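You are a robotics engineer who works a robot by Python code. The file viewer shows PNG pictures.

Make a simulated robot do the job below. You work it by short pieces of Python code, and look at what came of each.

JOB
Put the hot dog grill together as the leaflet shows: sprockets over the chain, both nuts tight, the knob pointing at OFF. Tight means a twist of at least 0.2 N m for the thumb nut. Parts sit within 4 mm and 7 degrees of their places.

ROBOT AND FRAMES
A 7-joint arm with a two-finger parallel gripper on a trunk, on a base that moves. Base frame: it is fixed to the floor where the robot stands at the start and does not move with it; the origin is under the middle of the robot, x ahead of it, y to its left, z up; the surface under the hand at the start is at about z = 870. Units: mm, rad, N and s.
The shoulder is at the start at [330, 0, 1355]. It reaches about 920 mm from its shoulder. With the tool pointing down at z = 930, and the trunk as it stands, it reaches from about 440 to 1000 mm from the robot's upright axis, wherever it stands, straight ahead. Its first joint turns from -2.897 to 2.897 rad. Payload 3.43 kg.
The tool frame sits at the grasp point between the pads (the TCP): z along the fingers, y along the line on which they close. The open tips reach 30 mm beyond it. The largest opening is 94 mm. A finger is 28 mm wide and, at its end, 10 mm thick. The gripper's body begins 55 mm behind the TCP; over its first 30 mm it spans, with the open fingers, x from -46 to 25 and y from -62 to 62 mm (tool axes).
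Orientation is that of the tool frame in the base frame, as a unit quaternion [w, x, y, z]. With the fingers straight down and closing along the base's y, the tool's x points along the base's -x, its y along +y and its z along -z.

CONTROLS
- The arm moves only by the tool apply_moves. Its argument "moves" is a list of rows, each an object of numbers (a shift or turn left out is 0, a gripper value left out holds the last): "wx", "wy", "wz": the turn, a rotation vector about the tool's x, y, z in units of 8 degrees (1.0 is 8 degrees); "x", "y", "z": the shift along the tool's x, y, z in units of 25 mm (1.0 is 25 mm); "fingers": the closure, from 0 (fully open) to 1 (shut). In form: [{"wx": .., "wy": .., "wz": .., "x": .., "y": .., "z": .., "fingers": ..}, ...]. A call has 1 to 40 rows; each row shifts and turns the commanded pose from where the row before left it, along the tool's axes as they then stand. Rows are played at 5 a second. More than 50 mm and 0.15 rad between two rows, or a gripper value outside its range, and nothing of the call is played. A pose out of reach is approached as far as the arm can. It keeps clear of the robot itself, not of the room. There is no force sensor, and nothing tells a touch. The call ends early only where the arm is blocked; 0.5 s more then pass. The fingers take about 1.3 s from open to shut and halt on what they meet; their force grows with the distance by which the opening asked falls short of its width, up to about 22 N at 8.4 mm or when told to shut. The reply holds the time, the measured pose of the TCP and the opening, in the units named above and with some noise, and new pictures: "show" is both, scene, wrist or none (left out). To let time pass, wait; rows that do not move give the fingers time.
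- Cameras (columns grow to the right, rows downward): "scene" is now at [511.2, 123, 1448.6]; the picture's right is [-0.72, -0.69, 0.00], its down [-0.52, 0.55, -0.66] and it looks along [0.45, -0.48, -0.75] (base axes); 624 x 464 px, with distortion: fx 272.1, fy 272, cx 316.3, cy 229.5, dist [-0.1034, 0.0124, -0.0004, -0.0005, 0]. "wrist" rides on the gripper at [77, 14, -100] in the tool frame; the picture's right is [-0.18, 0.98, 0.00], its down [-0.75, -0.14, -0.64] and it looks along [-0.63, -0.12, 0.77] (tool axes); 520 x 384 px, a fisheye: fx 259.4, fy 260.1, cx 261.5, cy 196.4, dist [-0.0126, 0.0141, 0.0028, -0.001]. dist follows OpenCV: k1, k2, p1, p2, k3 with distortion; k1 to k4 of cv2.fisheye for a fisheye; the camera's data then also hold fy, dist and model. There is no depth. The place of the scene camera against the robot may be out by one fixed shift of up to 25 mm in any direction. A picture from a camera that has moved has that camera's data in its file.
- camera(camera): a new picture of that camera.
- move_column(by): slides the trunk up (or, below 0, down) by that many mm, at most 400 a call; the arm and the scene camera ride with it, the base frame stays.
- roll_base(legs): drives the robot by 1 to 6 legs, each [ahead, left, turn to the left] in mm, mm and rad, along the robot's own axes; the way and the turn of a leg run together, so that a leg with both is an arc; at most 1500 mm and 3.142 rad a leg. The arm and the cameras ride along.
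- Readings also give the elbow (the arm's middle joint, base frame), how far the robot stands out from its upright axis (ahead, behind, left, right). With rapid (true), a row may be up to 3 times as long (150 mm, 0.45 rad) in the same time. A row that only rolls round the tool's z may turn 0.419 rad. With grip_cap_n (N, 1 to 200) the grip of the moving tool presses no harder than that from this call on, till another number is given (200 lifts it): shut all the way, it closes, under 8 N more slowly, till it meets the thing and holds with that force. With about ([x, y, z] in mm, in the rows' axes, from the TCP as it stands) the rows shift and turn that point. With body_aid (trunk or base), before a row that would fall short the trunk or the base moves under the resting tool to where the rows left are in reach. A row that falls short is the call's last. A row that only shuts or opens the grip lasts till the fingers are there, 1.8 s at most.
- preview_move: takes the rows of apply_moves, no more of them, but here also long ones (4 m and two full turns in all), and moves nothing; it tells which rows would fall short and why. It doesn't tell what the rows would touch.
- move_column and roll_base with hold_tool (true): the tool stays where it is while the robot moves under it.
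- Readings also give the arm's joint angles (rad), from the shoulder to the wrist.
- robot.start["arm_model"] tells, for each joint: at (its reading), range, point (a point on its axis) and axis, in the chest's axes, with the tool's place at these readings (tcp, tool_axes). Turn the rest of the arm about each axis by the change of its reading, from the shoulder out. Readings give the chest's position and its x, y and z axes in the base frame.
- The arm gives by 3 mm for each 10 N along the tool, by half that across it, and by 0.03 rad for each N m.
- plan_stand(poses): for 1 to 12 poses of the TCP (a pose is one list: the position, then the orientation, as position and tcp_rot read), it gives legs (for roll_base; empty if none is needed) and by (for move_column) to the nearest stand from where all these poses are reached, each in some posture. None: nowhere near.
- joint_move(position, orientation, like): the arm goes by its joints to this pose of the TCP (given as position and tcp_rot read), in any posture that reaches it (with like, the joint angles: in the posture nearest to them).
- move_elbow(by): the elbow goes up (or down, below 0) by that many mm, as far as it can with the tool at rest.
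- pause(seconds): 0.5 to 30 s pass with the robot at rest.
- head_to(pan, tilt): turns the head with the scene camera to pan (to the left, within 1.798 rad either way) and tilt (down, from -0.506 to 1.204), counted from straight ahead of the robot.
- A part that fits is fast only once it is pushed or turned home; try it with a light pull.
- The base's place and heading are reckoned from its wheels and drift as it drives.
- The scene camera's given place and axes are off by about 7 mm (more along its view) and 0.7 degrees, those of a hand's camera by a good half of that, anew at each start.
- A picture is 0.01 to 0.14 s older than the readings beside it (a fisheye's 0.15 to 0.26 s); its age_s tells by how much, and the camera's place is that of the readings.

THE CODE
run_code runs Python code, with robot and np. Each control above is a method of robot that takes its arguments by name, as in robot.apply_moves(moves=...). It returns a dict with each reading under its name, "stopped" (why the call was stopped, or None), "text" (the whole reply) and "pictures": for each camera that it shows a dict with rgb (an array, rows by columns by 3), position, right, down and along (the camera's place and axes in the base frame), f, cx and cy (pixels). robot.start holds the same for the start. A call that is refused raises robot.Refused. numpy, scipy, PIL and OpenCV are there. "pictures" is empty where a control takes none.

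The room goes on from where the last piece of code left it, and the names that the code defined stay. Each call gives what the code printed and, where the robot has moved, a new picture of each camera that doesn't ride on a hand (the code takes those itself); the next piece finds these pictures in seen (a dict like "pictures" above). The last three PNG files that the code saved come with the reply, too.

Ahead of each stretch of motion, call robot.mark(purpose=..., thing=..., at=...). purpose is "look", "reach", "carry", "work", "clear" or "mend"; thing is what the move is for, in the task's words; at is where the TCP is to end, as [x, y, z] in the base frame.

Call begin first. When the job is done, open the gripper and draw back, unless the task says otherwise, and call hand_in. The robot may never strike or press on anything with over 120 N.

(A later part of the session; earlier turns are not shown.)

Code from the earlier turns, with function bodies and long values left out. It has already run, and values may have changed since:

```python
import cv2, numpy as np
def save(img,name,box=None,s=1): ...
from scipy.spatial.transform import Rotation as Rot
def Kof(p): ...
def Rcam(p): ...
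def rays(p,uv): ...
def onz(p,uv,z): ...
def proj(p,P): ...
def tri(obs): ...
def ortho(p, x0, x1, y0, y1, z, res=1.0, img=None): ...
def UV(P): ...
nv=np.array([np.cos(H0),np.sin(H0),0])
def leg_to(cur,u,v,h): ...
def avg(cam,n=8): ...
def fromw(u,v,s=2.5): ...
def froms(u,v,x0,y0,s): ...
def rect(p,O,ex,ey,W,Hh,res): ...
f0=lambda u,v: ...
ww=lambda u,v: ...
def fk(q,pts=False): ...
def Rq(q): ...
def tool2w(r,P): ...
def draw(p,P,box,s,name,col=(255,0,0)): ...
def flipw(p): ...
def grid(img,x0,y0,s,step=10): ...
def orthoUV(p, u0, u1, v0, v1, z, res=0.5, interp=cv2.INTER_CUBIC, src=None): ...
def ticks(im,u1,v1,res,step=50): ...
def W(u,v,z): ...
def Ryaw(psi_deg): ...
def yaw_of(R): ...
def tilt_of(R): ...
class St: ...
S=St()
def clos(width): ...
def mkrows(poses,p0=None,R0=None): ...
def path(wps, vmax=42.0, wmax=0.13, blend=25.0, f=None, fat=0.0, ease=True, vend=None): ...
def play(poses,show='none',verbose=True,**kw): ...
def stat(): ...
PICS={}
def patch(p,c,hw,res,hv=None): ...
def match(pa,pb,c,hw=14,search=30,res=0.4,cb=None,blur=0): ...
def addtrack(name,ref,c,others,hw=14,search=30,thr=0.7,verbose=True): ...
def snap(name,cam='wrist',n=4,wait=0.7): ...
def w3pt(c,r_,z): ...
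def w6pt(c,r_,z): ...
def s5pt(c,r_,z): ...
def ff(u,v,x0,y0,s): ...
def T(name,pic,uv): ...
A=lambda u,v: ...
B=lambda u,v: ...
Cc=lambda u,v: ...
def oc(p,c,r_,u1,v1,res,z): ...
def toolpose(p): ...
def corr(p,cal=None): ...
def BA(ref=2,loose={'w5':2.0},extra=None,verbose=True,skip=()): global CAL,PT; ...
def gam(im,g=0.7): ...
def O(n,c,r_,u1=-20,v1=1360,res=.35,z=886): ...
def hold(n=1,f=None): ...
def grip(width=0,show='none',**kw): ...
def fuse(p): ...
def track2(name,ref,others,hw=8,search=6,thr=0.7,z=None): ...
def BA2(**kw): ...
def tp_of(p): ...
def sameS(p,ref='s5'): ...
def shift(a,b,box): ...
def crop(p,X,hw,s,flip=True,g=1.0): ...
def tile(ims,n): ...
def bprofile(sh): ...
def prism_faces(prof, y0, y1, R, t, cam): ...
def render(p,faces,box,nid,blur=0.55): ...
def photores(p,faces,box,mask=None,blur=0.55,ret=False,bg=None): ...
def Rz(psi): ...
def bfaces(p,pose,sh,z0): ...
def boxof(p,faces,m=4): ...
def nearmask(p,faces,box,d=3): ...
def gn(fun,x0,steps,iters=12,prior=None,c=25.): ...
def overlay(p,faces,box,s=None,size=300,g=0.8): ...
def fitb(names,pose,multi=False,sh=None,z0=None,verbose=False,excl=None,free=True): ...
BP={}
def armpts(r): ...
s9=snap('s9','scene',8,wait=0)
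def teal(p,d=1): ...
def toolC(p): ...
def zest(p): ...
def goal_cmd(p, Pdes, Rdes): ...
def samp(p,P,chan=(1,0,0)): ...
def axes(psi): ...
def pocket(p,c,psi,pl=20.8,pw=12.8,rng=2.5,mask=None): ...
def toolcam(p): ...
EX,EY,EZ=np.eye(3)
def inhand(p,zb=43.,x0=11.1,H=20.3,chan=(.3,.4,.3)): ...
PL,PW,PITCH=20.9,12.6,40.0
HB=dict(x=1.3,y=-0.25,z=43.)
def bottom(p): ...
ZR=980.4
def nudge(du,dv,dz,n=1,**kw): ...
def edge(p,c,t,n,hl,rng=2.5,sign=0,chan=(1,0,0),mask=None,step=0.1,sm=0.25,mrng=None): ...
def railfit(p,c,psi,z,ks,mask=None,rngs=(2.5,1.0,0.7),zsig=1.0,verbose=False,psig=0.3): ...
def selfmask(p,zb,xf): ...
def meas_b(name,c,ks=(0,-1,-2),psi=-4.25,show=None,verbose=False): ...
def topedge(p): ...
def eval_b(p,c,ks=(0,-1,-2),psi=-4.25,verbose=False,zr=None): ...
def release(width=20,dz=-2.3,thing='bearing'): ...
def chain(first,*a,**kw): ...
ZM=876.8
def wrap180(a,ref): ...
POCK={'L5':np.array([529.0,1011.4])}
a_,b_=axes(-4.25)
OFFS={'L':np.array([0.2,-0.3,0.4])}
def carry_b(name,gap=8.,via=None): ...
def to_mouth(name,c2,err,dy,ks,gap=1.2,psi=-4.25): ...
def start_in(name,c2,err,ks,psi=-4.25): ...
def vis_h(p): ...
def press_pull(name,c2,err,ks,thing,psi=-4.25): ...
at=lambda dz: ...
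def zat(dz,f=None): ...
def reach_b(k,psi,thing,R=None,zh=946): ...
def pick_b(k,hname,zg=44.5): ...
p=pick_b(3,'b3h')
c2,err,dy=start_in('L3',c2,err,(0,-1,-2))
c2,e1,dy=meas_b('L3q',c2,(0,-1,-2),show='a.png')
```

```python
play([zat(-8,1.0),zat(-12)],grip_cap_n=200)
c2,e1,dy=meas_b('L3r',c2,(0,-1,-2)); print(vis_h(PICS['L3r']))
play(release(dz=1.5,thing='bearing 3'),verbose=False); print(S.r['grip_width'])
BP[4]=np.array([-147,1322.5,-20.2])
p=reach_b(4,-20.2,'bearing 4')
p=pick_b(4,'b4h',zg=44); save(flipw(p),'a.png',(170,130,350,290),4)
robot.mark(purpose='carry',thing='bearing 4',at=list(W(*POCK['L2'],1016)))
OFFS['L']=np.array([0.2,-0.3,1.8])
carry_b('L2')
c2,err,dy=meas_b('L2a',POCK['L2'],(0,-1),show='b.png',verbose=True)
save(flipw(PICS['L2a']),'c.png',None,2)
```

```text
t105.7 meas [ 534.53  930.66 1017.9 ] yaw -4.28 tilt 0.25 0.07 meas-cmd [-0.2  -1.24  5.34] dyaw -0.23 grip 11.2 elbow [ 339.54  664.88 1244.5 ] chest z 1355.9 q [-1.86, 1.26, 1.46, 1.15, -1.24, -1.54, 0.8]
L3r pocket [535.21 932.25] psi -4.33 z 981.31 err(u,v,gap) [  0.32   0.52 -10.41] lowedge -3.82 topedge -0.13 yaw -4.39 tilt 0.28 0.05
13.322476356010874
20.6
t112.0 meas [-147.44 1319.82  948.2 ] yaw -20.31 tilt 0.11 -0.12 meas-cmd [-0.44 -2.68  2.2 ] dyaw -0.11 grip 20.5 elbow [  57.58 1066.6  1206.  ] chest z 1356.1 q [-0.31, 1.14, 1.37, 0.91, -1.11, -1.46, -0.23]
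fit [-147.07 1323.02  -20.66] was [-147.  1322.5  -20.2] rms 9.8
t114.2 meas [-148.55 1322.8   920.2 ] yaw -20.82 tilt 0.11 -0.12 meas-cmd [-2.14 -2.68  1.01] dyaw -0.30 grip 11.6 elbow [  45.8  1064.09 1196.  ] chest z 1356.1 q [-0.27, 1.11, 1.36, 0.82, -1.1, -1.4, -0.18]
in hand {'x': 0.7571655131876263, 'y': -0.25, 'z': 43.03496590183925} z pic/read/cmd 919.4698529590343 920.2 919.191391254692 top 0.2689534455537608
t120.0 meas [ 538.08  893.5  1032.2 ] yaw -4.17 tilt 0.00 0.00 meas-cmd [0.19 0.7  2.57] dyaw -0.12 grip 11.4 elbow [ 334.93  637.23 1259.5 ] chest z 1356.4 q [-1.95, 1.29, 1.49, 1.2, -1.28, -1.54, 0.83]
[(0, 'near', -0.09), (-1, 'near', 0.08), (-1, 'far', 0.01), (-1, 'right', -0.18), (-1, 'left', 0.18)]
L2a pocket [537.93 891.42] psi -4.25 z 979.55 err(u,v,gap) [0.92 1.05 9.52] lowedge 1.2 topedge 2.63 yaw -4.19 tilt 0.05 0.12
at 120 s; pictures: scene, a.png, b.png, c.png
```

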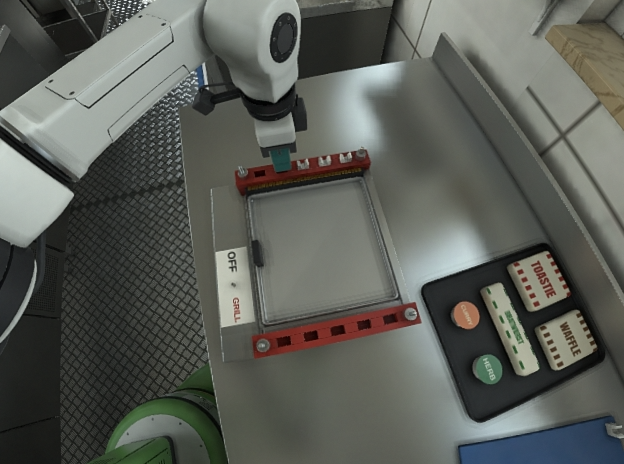

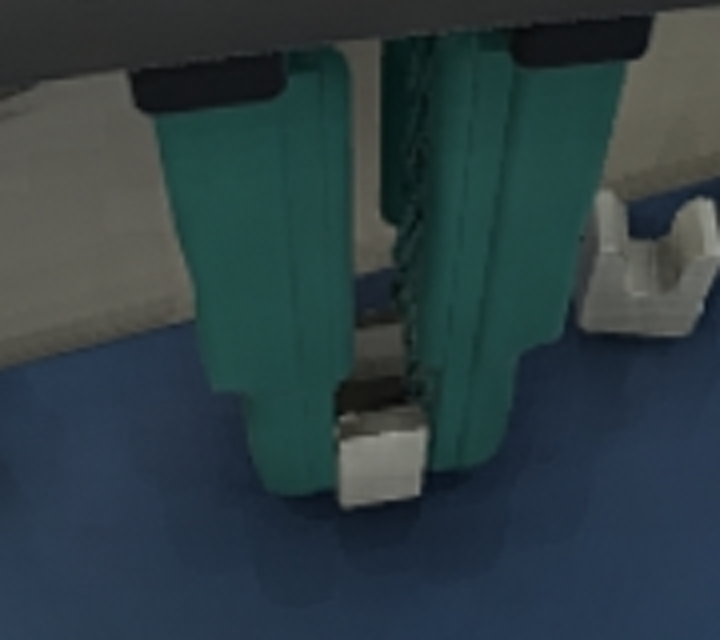

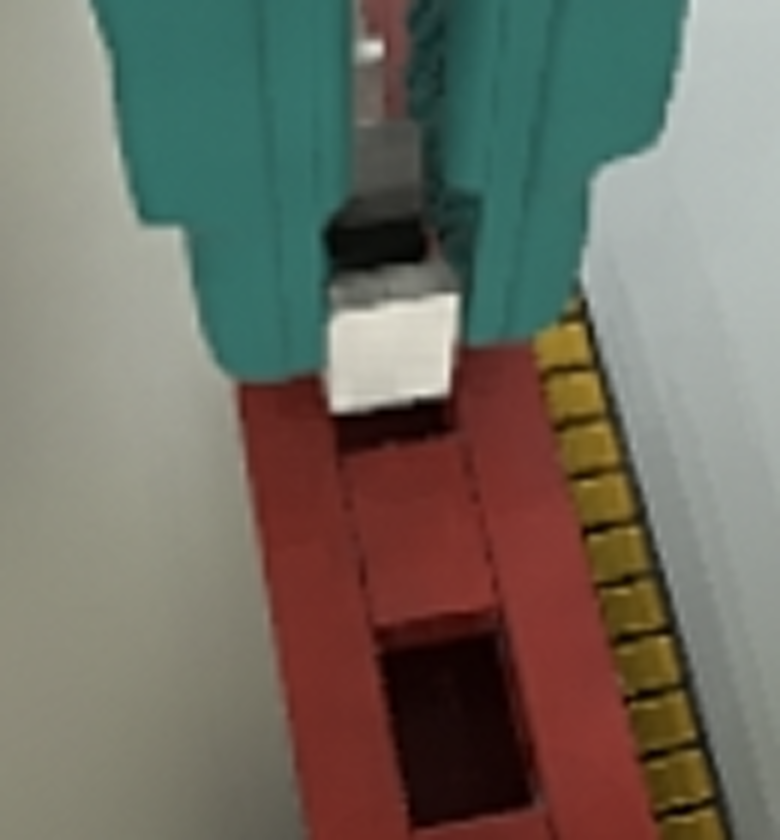

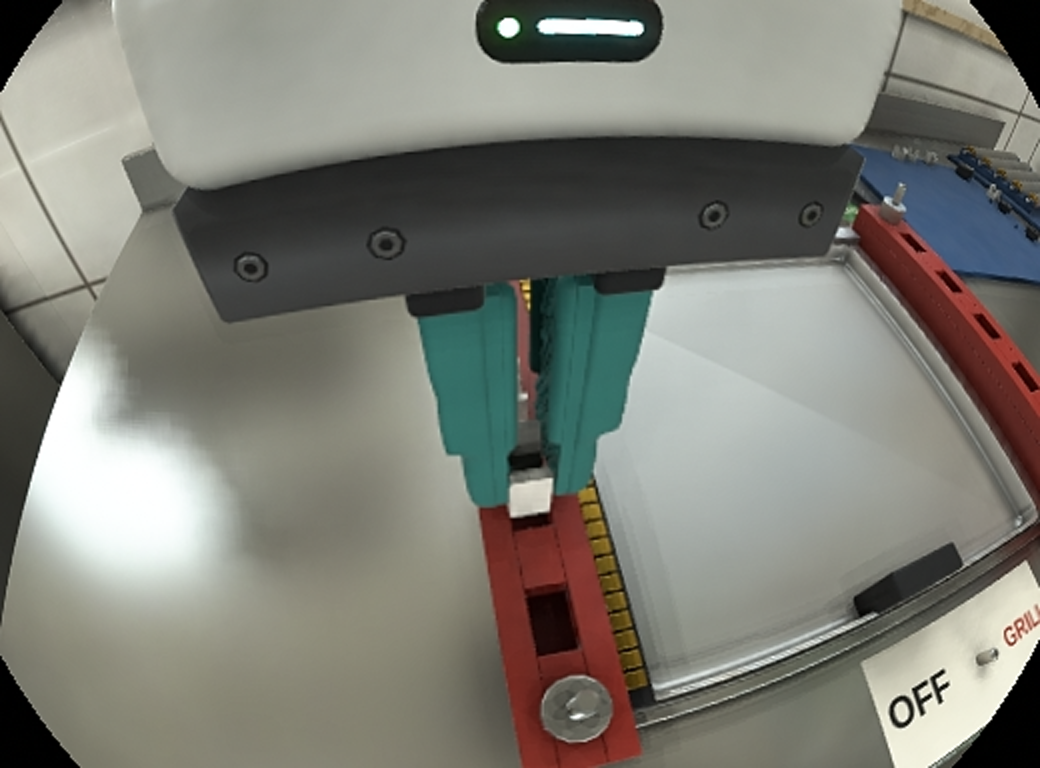

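```python
save(tile([cv2.resize(gam(flipw(PICS[n]),.6)[195:270,245:290],None,fx=10,fy=10,interpolation=cv2.INTER_CUBIC) for n in ('b4c','L2a','L3a')],3),'a.png')
def edges3(p):
    q=toolcam(p); x=HB['x']; z=HB['z']; g=(0,.5,.5)
    return [edge(q,np.array([x+10,0,z]),EY,EX,3.5,4,-1,g)[0],edge(q,np.array([x+10,0,z-21]),EY,EX,3.5,3,1,g)[0],edge(q,np.array([x+7,0,z-21]),EY,EX,3,2.5,1,g),edge(q,np.array([x-10,-2,z-21]),EY,EX,2,3,0,(1,-1,0))]
for n in ('b4c','L2a'): print(n,edges3(PICS[n]))
```

```text
b4c [np.float64(-0.006267595570552231), np.float64(0.14824896156788192), (np.float64(-0.43101385012268745), np.float32(39.947384)), (np.float64(0.7300799962133215), np.float32(3.2617276))]
L2a [np.float64(1.1956486676819402), np.float64(1.3935594224371064), (np.float64(0.7728110041469378), np.float32(80.49644)), (np.float64(2.323532649502164), np.float32(6.907221))]
at 120 s; pictures: a.png
```

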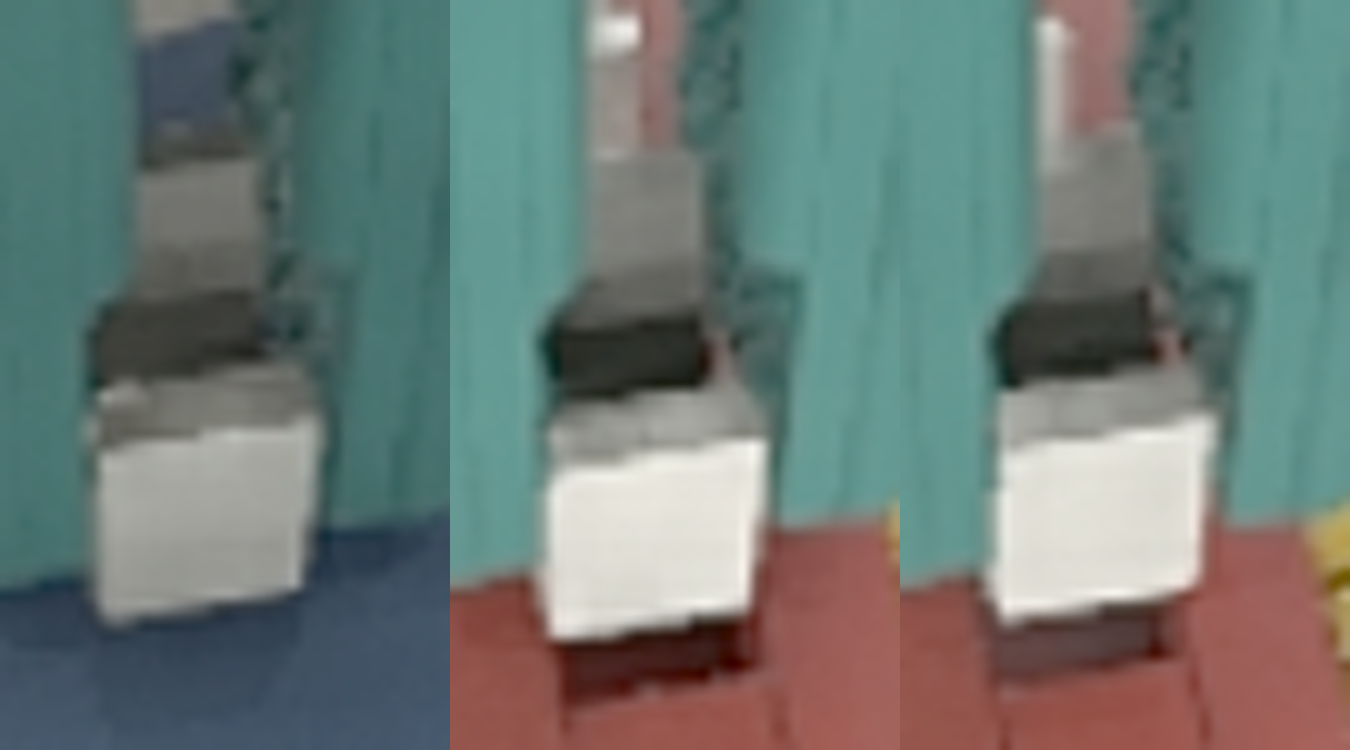

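```python
def refresh_x(p):
    e=edge(toolcam(p),np.array([HB['x']+10,0,HB['z']]),EY,EX,3.5,3,-1,(0,.5,.5))[0]; HB['x']+=float(e); return e
refresh_x(PICS['L2a']); c2,err,dy=eval_b(PICS['L2a'],c2,(0,-1))
AIM=np.array([0.0,-0.05])
def seat(name,c2,err,ks,thing,psi=-4.25):
    if not(err[2]<-2.0): print('NOT IN',err); return False
    robot.mark(purpose='work',thing=thing,at=list(S.p+[0,0,-5]))
    rest=max(9+err[2],0)+2.5; P=S.p.copy()
    play([(P+[0,0,-rest*.55],S.R,None),(P+[0,0,-rest],S.R,None)],verbose=False)
    c2,e1,dy=meas_b(name+'p',c2,ks,psi,show='b.png'); h=vis_h(PICS[name+'p']); print('showing',h)
    return h is not None and h<15
def lowedge(p): return edge(toolcam(p),np.array([HB['x']+10,0,HB['z']]),EY,EX,3.5,5,-1,(0,.5,.5))[0]
c2,err,dy=to_mouth('L2',c2,err,dy,(0,-1),gap=2.0)
c2,err,dy=start_in('L2',c2,err,(0,-1))
if lowedge(PICS['L2i'])<-0.5: print(seat('L2',c2,err,(0,-1),'bearing 4'))
```

```text
L2a pocket [537.93 891.42] psi -4.25 z 979.55 err(u,v,gap) [ 1.01 -0.14  9.52] lowedge -0.0 topedge 0.35 yaw -4.19 tilt 0.05 0.12
L2m0 pocket [537.01 891.37] psi -4.25 z 979.95 err(u,v,gap) [-0.26 -0.83  0.37] lowedge -0.11 topedge 0.31 yaw -4.17 tilt 0.15 0.10
L2m1 pocket [537.78 890.82] psi -4.25 z 980.03 err(u,v,gap) [-0.25 -1.03 -1.08] lowedge -0.65 topedge 0.29 yaw -4.18 tilt 0.03 0.01
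L2m2 pocket [537.73 891.21] psi -4.25 z 980.31 err(u,v,gap) [-0.16 -1.07 -1.22] lowedge -0.9 topedge 0.31 yaw -4.17 tilt 0.04 -0.03
L2i pocket [537.94 892.83] psi -4.25 z 980.68 err(u,v,gap) [ 0.53 -0.8  -2.84] lowedge -1.39 topedge 0.38 yaw -4.12 tilt -0.04 -0.24
L2p pocket [537.7  892.73] psi -4.25 z 980.37 err(u,v,gap) [ 0.54 -0.78 -6.27] lowedge -2.84 topedge 0.36 yaw -4.04 tilt 0.06 -0.17
showing 14.71576072722672
True
at 123 s; pictures: scene, a.png, b.png
```

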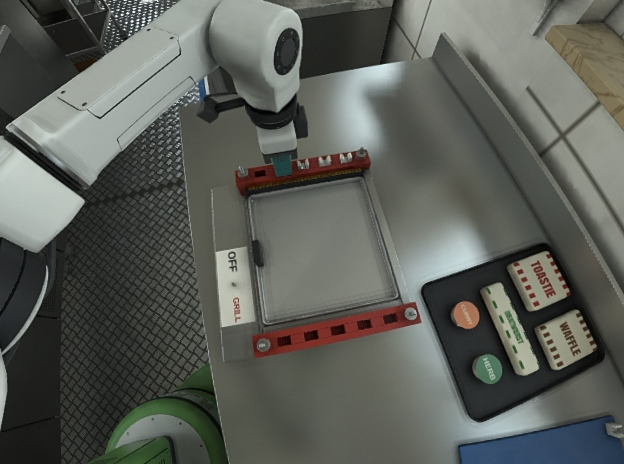

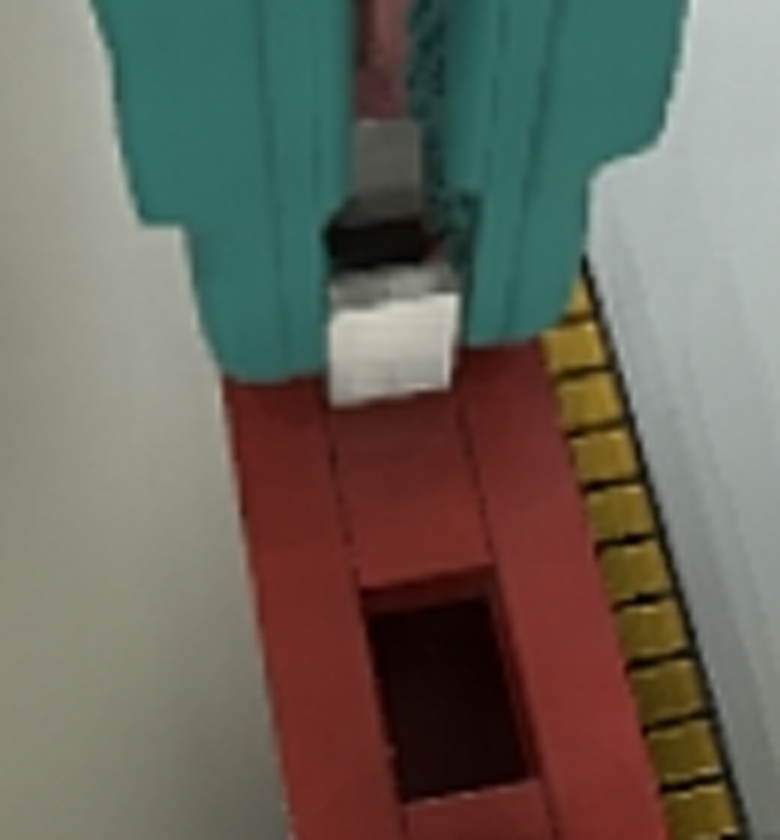

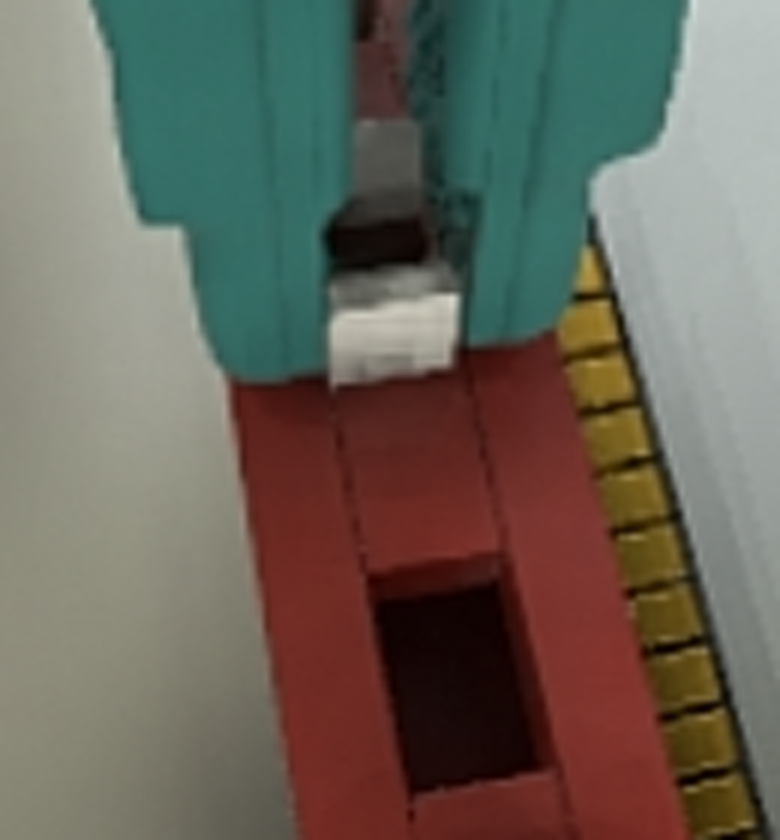

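```python
def to_mouth(name,c2,err,dy,ks,gap=2.0,psi=-4.25):
    for i in range(3):
        d=np.r_[AIM-err[:2],gap-err[2]] if i==0 else np.r_[AIM-err[:2],min(0,gap-0.5-err[2])]
        R=Rot.from_euler('z',np.radians(-dy if abs(dy)>0.3 else 0)).as_matrix()@S.R; P=S.p.copy()
        play(([(P+W(d[0],d[1],d[2]*0.55),R,None)] if d[2]<-3 else [])+[(P+W(*d),R,None)],verbose=False)
        c2,err,dy=meas_b(name+'m%d'%i,c2,ks,psi,show='a.png'); le=lowedge(PICS[name+'m%d'%i])
        if le is not None and le<-0.45: err[:2]=AIM; break
        if np.abs(err[:2]-AIM).max()<0.95: break
    return c2,err,dy
def release(width=20,dz=2.0,thing='bearing',du=0,dv=0):
    robot.mark(purpose='clear',thing=thing,at=list(S.p+[0,0,60]))
    P=S.p+W(du,dv,dz)
    return [(P,S.R,clos(width))]*3
play(release(dz=3,du=-0.5,dv=-1.5,thing='bearing 4'),verbose=False); print(S.r['grip_width'])
psi=BP[2][2]; R0=Ryaw(psi); Rl=R0@Rot.from_euler('x',6,degrees=True).as_matrix()
if Rl[:,2]@nv<0: Rl=R0@Rot.from_euler('x',-6,degrees=True).as_matrix()
print(psi,tilt_of(Rl))
p=reach_b(2,psi,'bearing 5',R=Rl)
pts,_=armpts(S.r); print(UV(pts[3:]))
s=snap('s10','scene',8,wait=0); sameS(s); print(shift(s9,s,(212,240,255,335)))
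save(s['rgb'],'b.png',(225,135,385,215),7)
```

```text
20.0
75.41006797757382 (np.float64(-1.5086349839295627), np.float64(5.795913907425752))
t130.1 meas [ -81.02 1344.53  946.1 ] yaw 75.33 tilt -1.47 5.75 meas-cmd [0.2  0.63 0.48] dyaw -0.08 grip 20.2 elbow [  96.95 1043.97 1183.1 ] chest z 1354.3 q [-0.44, 1.06, 1.23, 0.98, -0.94, -1.44, -1.77]
[[  96.61 1043.61 1182.96]
 [  78.65 1151.14 1158.17]
 [ -77.05 1324.06 1149.7 ]
 [ -78.81 1331.04 1080.07]]
(array([-0.05,  0.01], dtype=float32), 0.995)
at 130 s; pictures: scene, a.png, b.png
```

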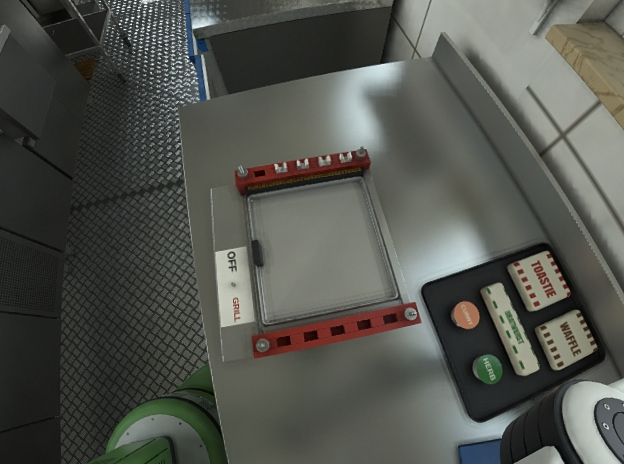

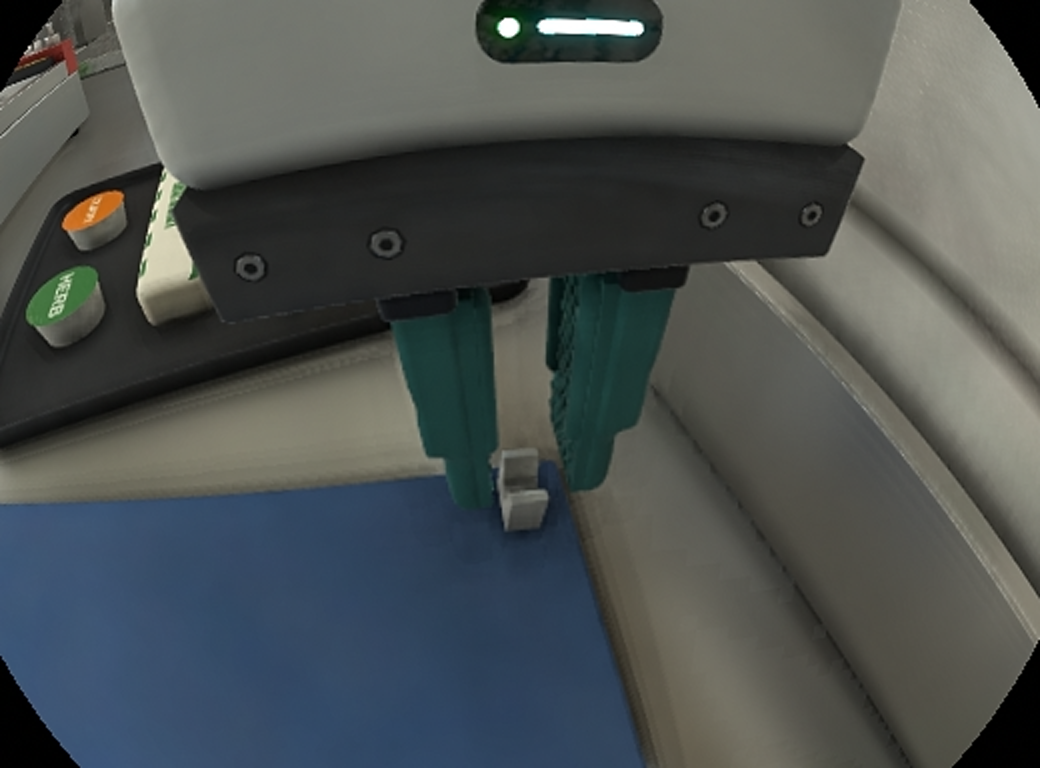

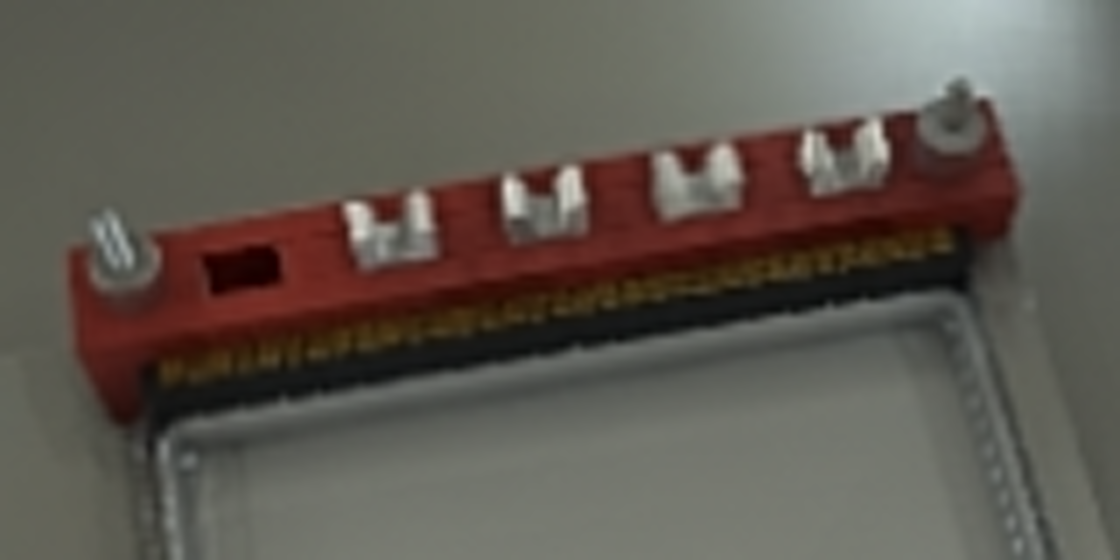

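```python
out=[]
for n in ('L2a','L2m0','L2i','L2p'):
    p=PICS[n]; pc=corr(p); c_,ps,z2=railfit(p,POCK['L2'],-4.25,ZR,(0,-1),selfmask(p,HB['z'],HB['x']+10)); a,b=axes(ps); C1=W(*c_,z2)-a*40
    rg=(1,-1,0)
    out.append([edge(pc,C1-a*46+b*8,b,a,4,5,1,rg)[0],edge(pc,C1-a*46-b*8,b,a,4,5,1,rg)[0],edge(pc,C1+b*16,a,b,10,3,-1,rg)[0],edge(pc,C1-b*16,a,b,10,3,1,rg)[0],edge(pc,C1-a*28+b*16,a,b,10,3,-1,rg)[0],edge(pc,C1-a*28-b*16,a,b,10,3,1,rg)[0]])
print(out)
save(gam(ticks(orthoUV(corr(PICS['L2a']),505,575,795,905,979.55,0.12),575,905,0.12,10)),'c.png')
p=pick_b(2,'b2h',zg=44); save(flipw(p),'a.png',(170,130,350,290),4)
HB['z']-=0.6
robot.mark(purpose='carry',thing='bearing 5',at=list(W(*POCK['L1'],1016)))
carry_b('L1',gap=12)
p=snap('L1a'); print(refresh_x(p)); save(flipw(p),'b.png',(200,190,350,384),5)
```

```text
[[None, None, np.float64(-0.06451501548289906), np.float64(0.13309530019760452), np.float64(0.0005339352646878126), np.float64(0.17273763641715423)], [None, None, np.float64(-0.19816235096659174), np.float64(0.22337928675115482), np.float64(-0.13497601673006665), np.float64(0.25011131837964484)], [None, None, np.float64(-0.018718209117647433), np.float64(0.2114650530740656), np.float64(0.04947103187442181), np.float64(0.23038802184164897)], [None, None, np.float64(-0.0550300203263725), np.float64(0.2520718157291455), np.float64(0.010774329304698682), np.float64(0.23832077980041877)]]
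fit [ -78.93 1351.44   73.91] was [ -83.04 1350.9    75.41] rms 9.7
t132.3 meas [ -78.29 1347.88  921.6 ] yaw 73.94 tilt -1.55 5.58 meas-cmd [-0.86 -0.77  1.38] dyaw -0.13 grip 11.2 elbow [  91.81 1047.13 1180.5 ] chest z 1353.9 q [-0.42, 1.05, 1.25, 0.9, -0.96, -1.38, -1.71]
in hand {'x': -0.07247120365502191, 'y': -0.25, 'z': 45.227152824027556} z pic/read/cmd 921.9866766094873 921.6 920.224674662505 top 0.30230871723031605
t137.9 meas [ 542.06  850.79 1037.5 ] yaw -4.17 tilt 0.00 0.00 meas-cmd [ 1.14 -1.29  2.27] dyaw -0.12 grip 11.1 elbow [ 328.56  599.09 1267.2 ] chest z 1357.6 q [-2.04, 1.33, 1.54, 1.24, -1.33, -1.52, 0.87]
0.20165692996234075
at 138 s; pictures: scene, c.png, a.png, b.png
```

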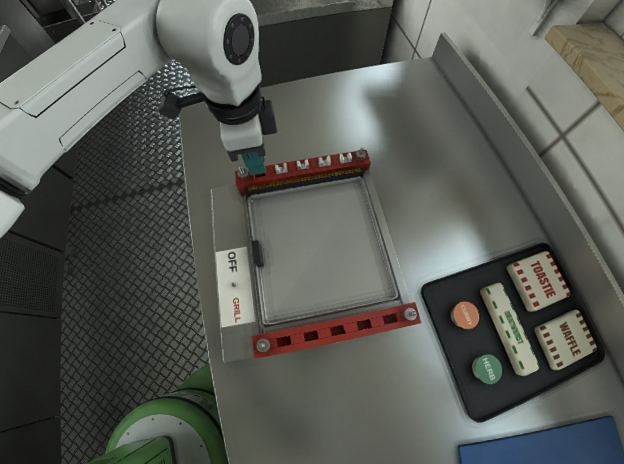

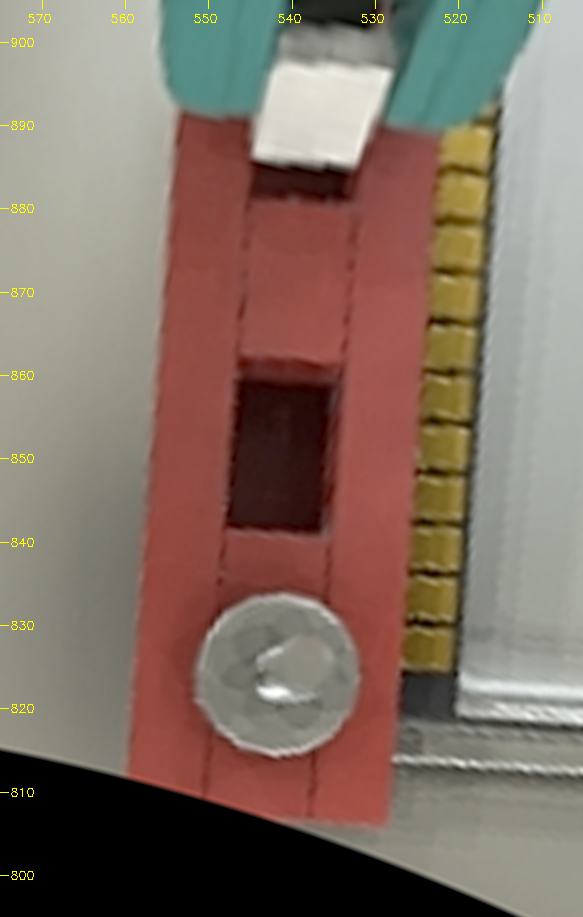

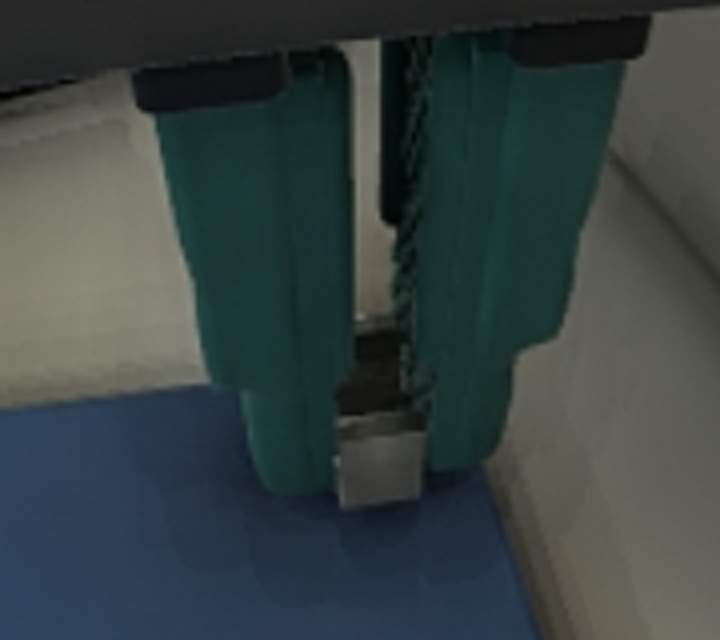

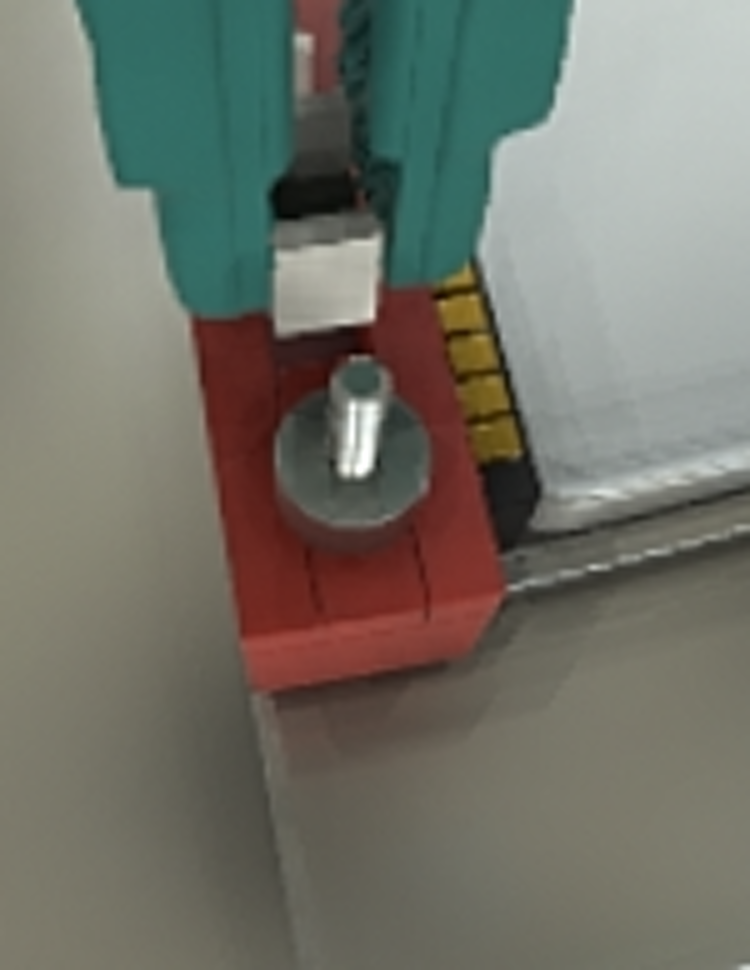

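```python
out=[]
for n in ('L2a','L2m0','L2m1'):
    p=PICS[n]; pc=corr(p); c_,ps,z2=railfit(p,POCK['L2'],-4.25,ZR,(0,-1),selfmask(p,43,12)); a,b=axes(ps); C1=W(*c_,z2)-a*40
    out.append(edge(pc,C1-a*44.3-b*11.5,b,a,2.5,0.8,1,(1,-1,0))[0])
print(out)
END=44.2
def modelfit(p,c,psi,z,feats,mask=None,rngs=(2.5,1.0,0.7),zsig=1.0,psig=0.2,verbose=False):
    # feats: (name, along, across, dz, normal 'a' or 'b', half length, sign, chan)
    pc=corr(p); c=np.array(c,float); z00=z; psi00=psi; cam=np.array(pc['position'])
    for it,rng in enumerate(rngs):
        a,b=axes(psi); rows=[];rhs=[];lab=[]
        for nme,al,ac,dz,nn,hl,sg,ch in feats:
            Pp=W(c[0],c[1],z+dz)+a*al+b*ac; n_,t=(a,b) if nn=='a' else (b,a)
            o,s=edge(pc,Pp,t,n_,hl,rng,sg,ch,mask=mask)
            if o is None or s<6: continue
            sl=(Pp-cam)@n_/(cam[2]-Pp[2])
            rows.append([n_@a,n_@b,(al if nn=='b' else -ac)*np.pi/180,sl]); rhs.append(o); lab.append(nme)
        sg_=0.12
        A_=np.array(rows+[[0,0,sg_/psig,0],[0,0,0,sg_/zsig],[1e-3,0,0,0],[0,1e-3,0,0]]); y=np.array(rhs+[(psi00-psi)*sg_/psig,(z00-z)*sg_/zsig,0,0]); w_=np.ones(len(y))
        for j in range(5):
            x=np.linalg.lstsq(A_*w_[:,None],y*w_,rcond=None)[0]; e=y-A_@x; w_=1/np.sqrt(1+(e/0.25)**2)
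        c=UV(W(c[0],c[1],z)+a*x[0]+b*x[1])[0][:2]; psi+=x[2]; z+=x[3]
    if verbose: print([(l,round(float(v),2)) for l,v in zip(lab,e)])
    return c,psi,z
RG=(1,-1,0); RR=(1,0,0)
FRONT=[('endL',-END,11,0,'a',3.5,0,(1,1,1)),('endR',-END,-11,0,'a',3.5,0,(1,1,1)),('sL1',-18,15.93,0,'b',6,-1,RG),('sL2',-35,15.93,0,'b',6,-1,RG),('sR1',-18,-15.8,0,'b',6,1,RG),('sR2',-35,-15.8,0,'b',6,1,RG),('near',-PL/2,3.8,0,'a',1.6,-1,RR),
 ('seamL',-39,6.35,0,'b',0,0,RR)][:7]
railfit0=railfit
def railfit(p,c,psi,z,ks,mask=None,verbose=False,**kw):
    if ks=='front': return modelfit(p,c,psi,z,FRONT,mask,verbose=verbose)
    return railfit0(p,c,psi,z,ks,mask,verbose=verbose,**kw)
c2,err,dy=eval_b(PICS['L1a'],POCK['L1'],'front',verbose=True)
```

```text
[np.float64(-0.4877461763098825), np.float64(-0.16641430631279808), np.float64(-0.279007579386233)]
[('endL', -0.03), ('endR', -0.1), ('sL1', -0.08), ('sL2', -0.06), ('sR1', 0.07), ('sR2', 0.06), ('near', 0.41)]
L1a pocket [539.68 849.96] psi -4.30 z 980.37 err(u,v,gap) [ 0.5  -1.05 11.71] lowedge 0.0 topedge 0.28 yaw -4.20 tilt -0.10 0.07
at 138 s; pictures: none, as the robot has not moved
```

```python
END=44.6; FRONT[0]=('endL',-END,11,0,'a',3.5,0,(1,1,1)); FRONT[1]=('endR',-END,-11,0,'a',3.5,0,(1,1,1))
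c2,err,dy=eval_b(PICS['L1a'],POCK['L1'],'front',verbose=True)
def lowedge(p): return edge(toolcam(p),np.array([HB['x']+10,LY[0],HB['z']]),EY,EX,LY[1],5,-1,(0,.5,.5))[0]
LY=(3.2,1.6)
c2,err,dy=to_mouth('L1',c2,err,dy,'front',gap=2.2)
print(lowedge(PICS['L1m0']))
```

```text
[('endL', -0.01), ('endR', -0.07), ('sL1', -0.06), ('sL2', -0.03), ('sR1', 0.06), ('sR2', 0.04), ('near', 0.08)]
L1a pocket [539.63 850.37] psi -4.30 z 980.19 err(u,v,gap) [ 0.55 -1.46 11.89] lowedge 0.0 topedge 0.28 yaw -4.20 tilt -0.10 0.07
L1m0 pocket [540.66 852.  ] psi -4.31 z 979.23 err(u,v,gap) [0.57 0.06 3.13] lowedge 0.03 topedge 0.26 yaw -4.17 tilt -0.20 0.11
0.03957430645821347
at 139 s; pictures: scene, a.png
```

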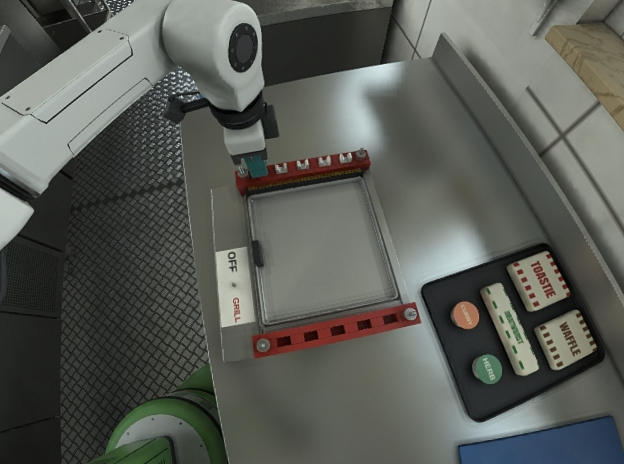

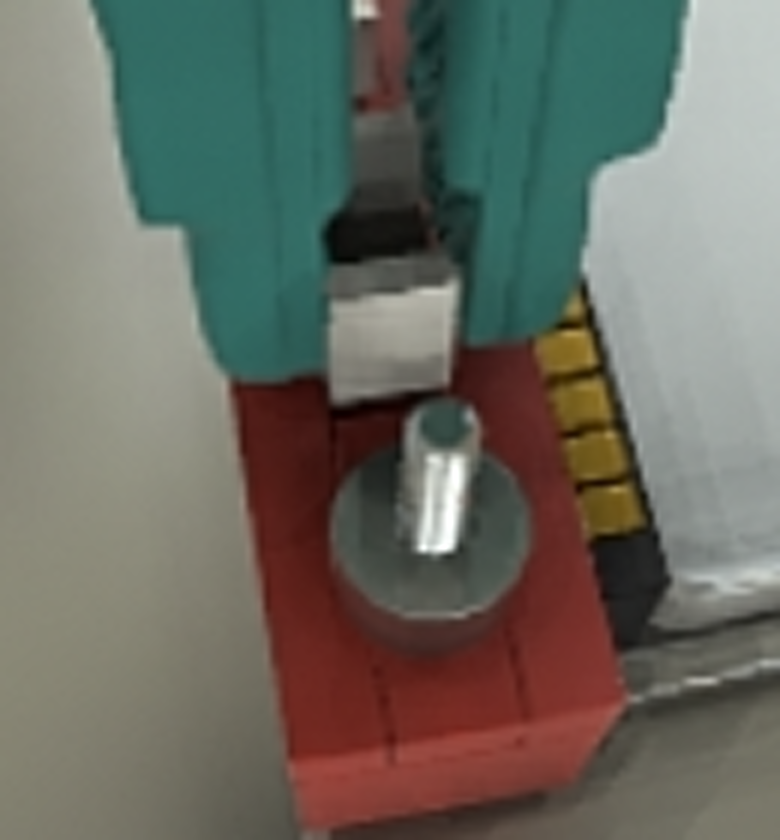

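```python
def vis_h(p):
    q=toolcam(p); te=topedge(p)
    e=edge(q,np.array([HB['x']+10,LY[0],HB['z']-6]),EY,EZ,LY[1],7,-1,(0,.5,.5))[0]
    return None if (e is None or te is None) else (HB['z']-6+e)-(HB['z']-21+te)
c2,err,dy=start_in('L1',c2,err,'front'); le=lowedge(PICS['L1i']); print(le)
if le<-0.5: print(seat('L1',c2,err,'front','bearing 5'))
```

```text
L1i pocket [540.59 852.15] psi -4.30 z 979.23 err(u,v,gap) [-0.03  0.52 -3.84] lowedge -0.66 topedge 0.19 yaw -4.07 tilt 0.12 -0.01
-0.6228745397180511
L1p pocket [539.47 851.95] psi -4.28 z 980.13 err(u,v,gap) [-0.07  0.69 -8.79] lowedge -3.1 topedge -0.01 yaw -4.13 tilt 0.15 0.11
showing 15.025039463303973
False
at 140 s; pictures: scene, b.png
```

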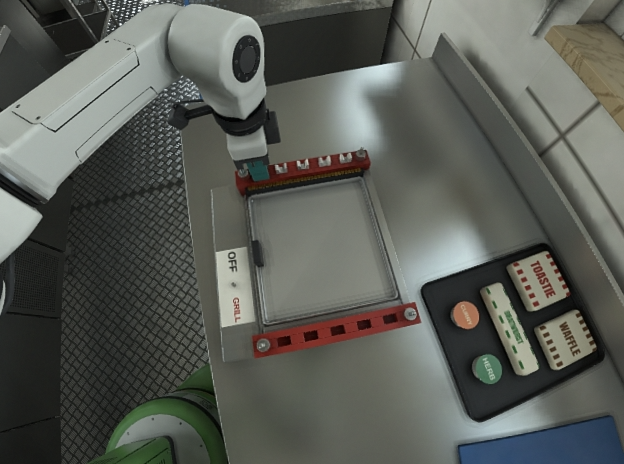

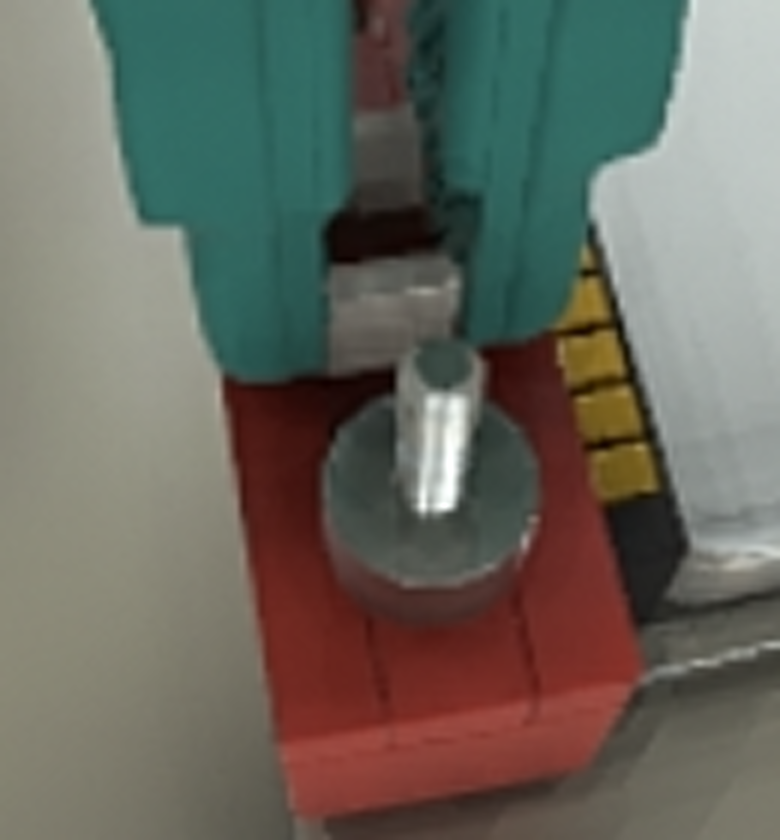

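```python
play(release(dz=2.5,dv=-0.5,thing='bearing 5'),verbose=False); print(S.r['grip_width'])
LY=(0,3.5)
for i in range(1,6): POCK['R%d'%i]=UV(W(*POCK['L%d'%i],0)-b_*288)[0][:2]
ims=[]
for n in ('L5a','L2a','s10'):
    im=gam(ticks(orthoUV(corr(PICS[n]),215,280,780,1045,980.4,0.25),280,1045,0.25,10))
    for i in range(1,6): q=POCK['R%d'%i]; cv2.drawMarker(im,(int((280-q[0])/.25),int((1045-q[1])/.25)),(0,255,255),cv2.MARKER_CROSS,20,1)
    ims.append(im)
save(tile(ims,3),'c.png')
p=reach_b(5,BP[5][2],'bearing 6')
pts,_=armpts(S.r); print(UV(pts[3:]))
x,e,im=fitb(['b5h'],BP[6],excl=teal); print('b6',x,e)
p=pick_b(5,'b5h',zg=44); save(flipw(p),'b.png',(170,130,350,290),4)
```

```text
20.3
t147.0 meas [-202.37 1317.21  946.3 ] yaw 52.67 tilt 0.06 0.25 meas-cmd [-1.61 -3.49  0.3 ] dyaw -0.05 grip 20.4 elbow [  13.55 1071.6  1208.9 ] chest z 1356.4 q [-0.18, 1.13, 1.31, 0.84, -1.08, -1.46, -1.55]
[[  14.97 1070.1  1207.38]
 [ -18.57 1172.62 1178.  ]
 [-201.41 1314.6  1153.01]
 [-201.48 1314.82 1083.01]]
b6 [-235.07 1317.7    42.13] 17.78857348425215
fit [-199.16 1322.31   54.37] was [-200.76 1320.69   52.72] rms 11.6
t149.5 meas [-199.86 1323.54  920.4 ] yaw 54.09 tilt -0.09 0.07 meas-cmd [-1.87 -2.28  0.1 ] dyaw -0.15 grip 11.5 elbow [  -3.56 1066.78 1200.1 ] chest z 1356.4 q [-0.14, 1.11, 1.29, 0.73, -1.06, -1.4, -1.51]
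in hand {'x': 0.3731518328189658, 'y': -0.25, 'z': 43.76454818464183} z pic/read/cmd 920.7286752000003 920.4 920.3020299283003 top 0.42377788536248673
at 150 s; pictures: scene, c.png, a.png, b.png
```

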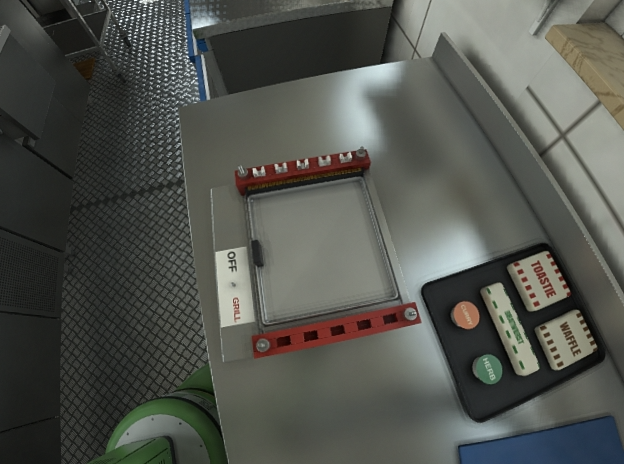

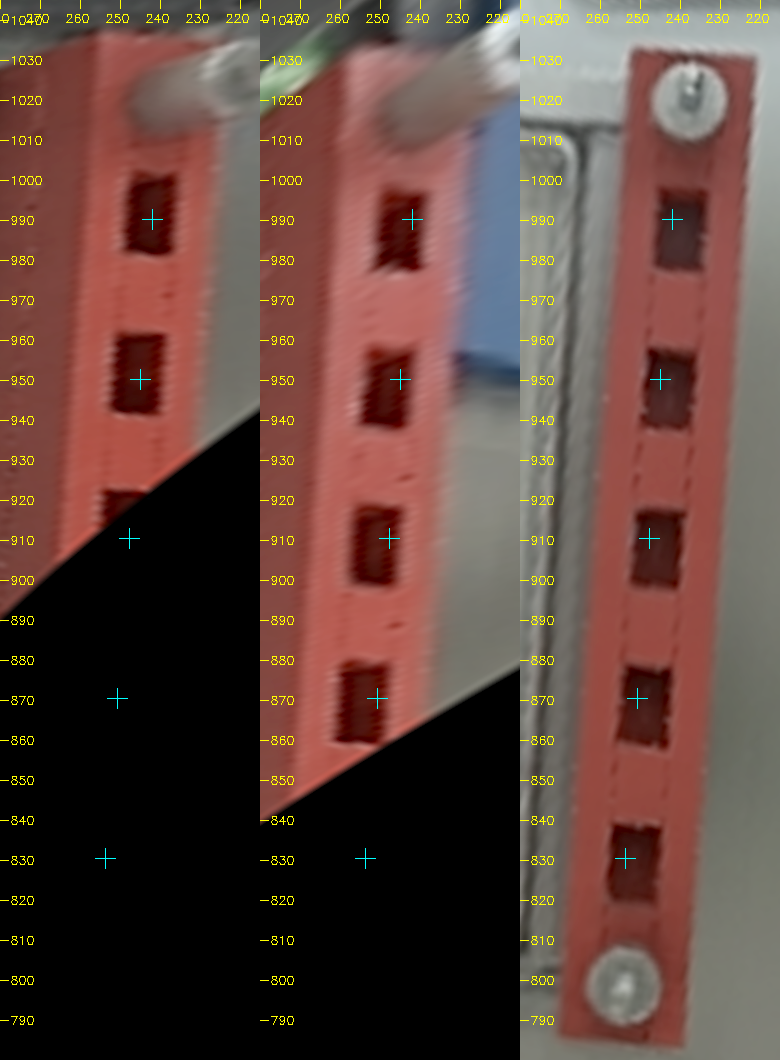

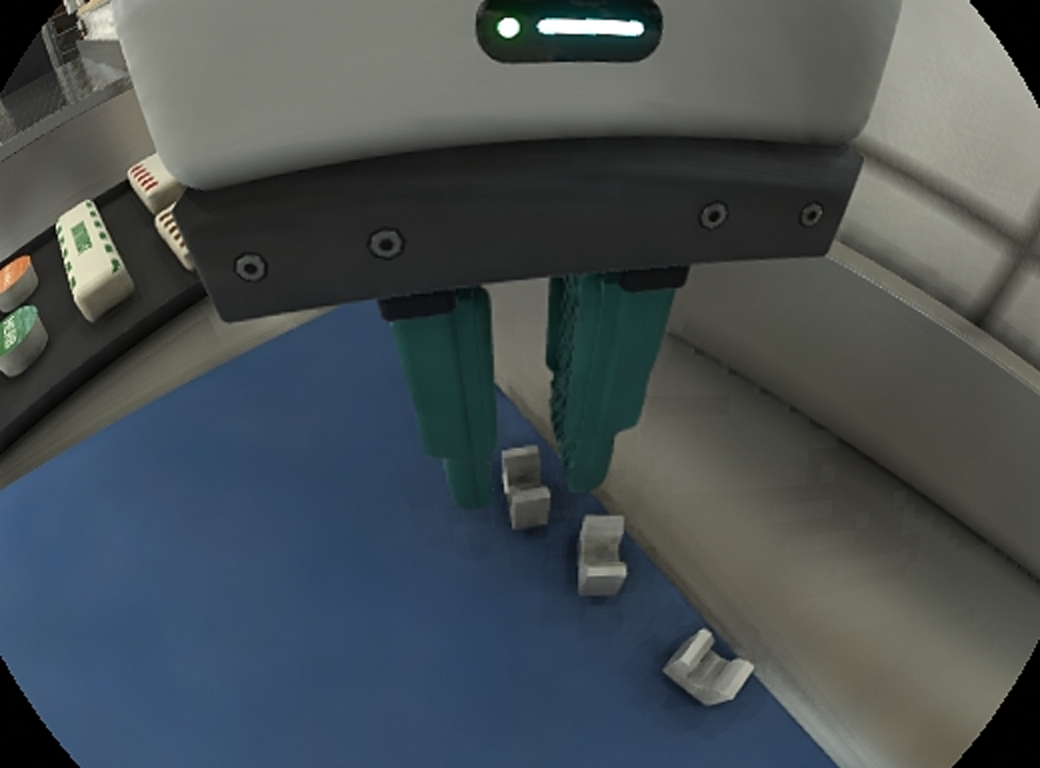

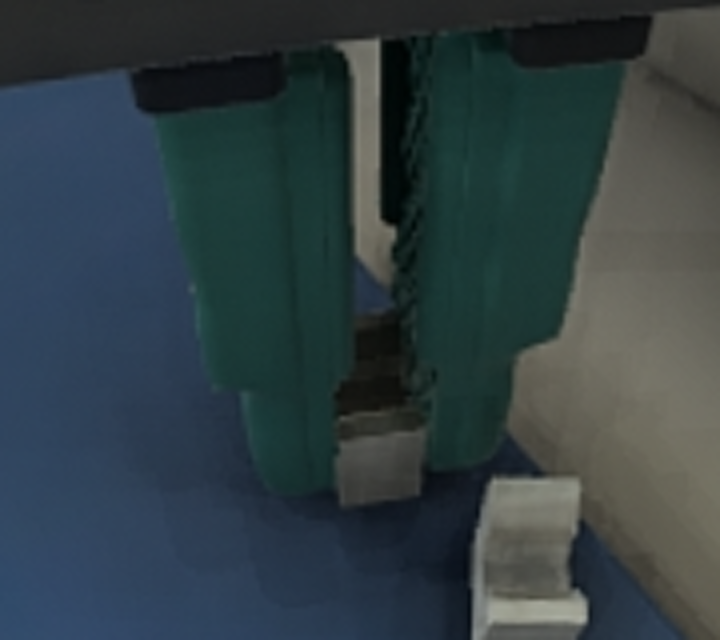

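```python
BP[6]=np.array([-235.3,1317.8,42.1])
for i in range(1,6): POCK['R%d'%i]=POCK['R%d'%i]+[0.3,-0.7]
OFFS['R']=np.array([0,-0.5,1.8])
robot.mark(purpose='carry',thing='bearing 6',at=list(W(*POCK['R5'],1016)))
carry_b('R5',gap=10)
p=snap('R5a'); print(refresh_x(p)); save(flipw(p),'b.png',(200,190,350,384),5)
c2,err,dy=eval_b(p,POCK['R5'],(0,-1,-2),verbose=True)
```

```text
t154.1 meas [ 240.09  988.97 1034.2 ] yaw -4.31 tilt -0.09 0.13 meas-cmd [-2.23 -1.28  1.84] dyaw -0.26 grip 11.4 elbow [ 334.83  673.28 1244.9 ] chest z 1357.4 q [-1.84, 1.27, 1.7, 2.03, -1.25, -1.59, -0.13]
0.021016353741291738
[(0, 'near', -0.13), (-1, 'near', 0.24), (-1, 'far', -0.03), (-1, 'right', -0.21), (-1, 'left', 0.17), (-2, 'far', 0.0), (-2, 'right', -0.15), (-2, 'left', 0.17)]
R5a pocket [242.01 990.04] psi -4.29 z 979.39 err(u,v,gap) [-0.24 -1.11  9.91] lowedge 0.0 topedge 0.29 yaw -4.31 tilt -0.19 0.09
at 154 s; pictures: scene, b.png
```

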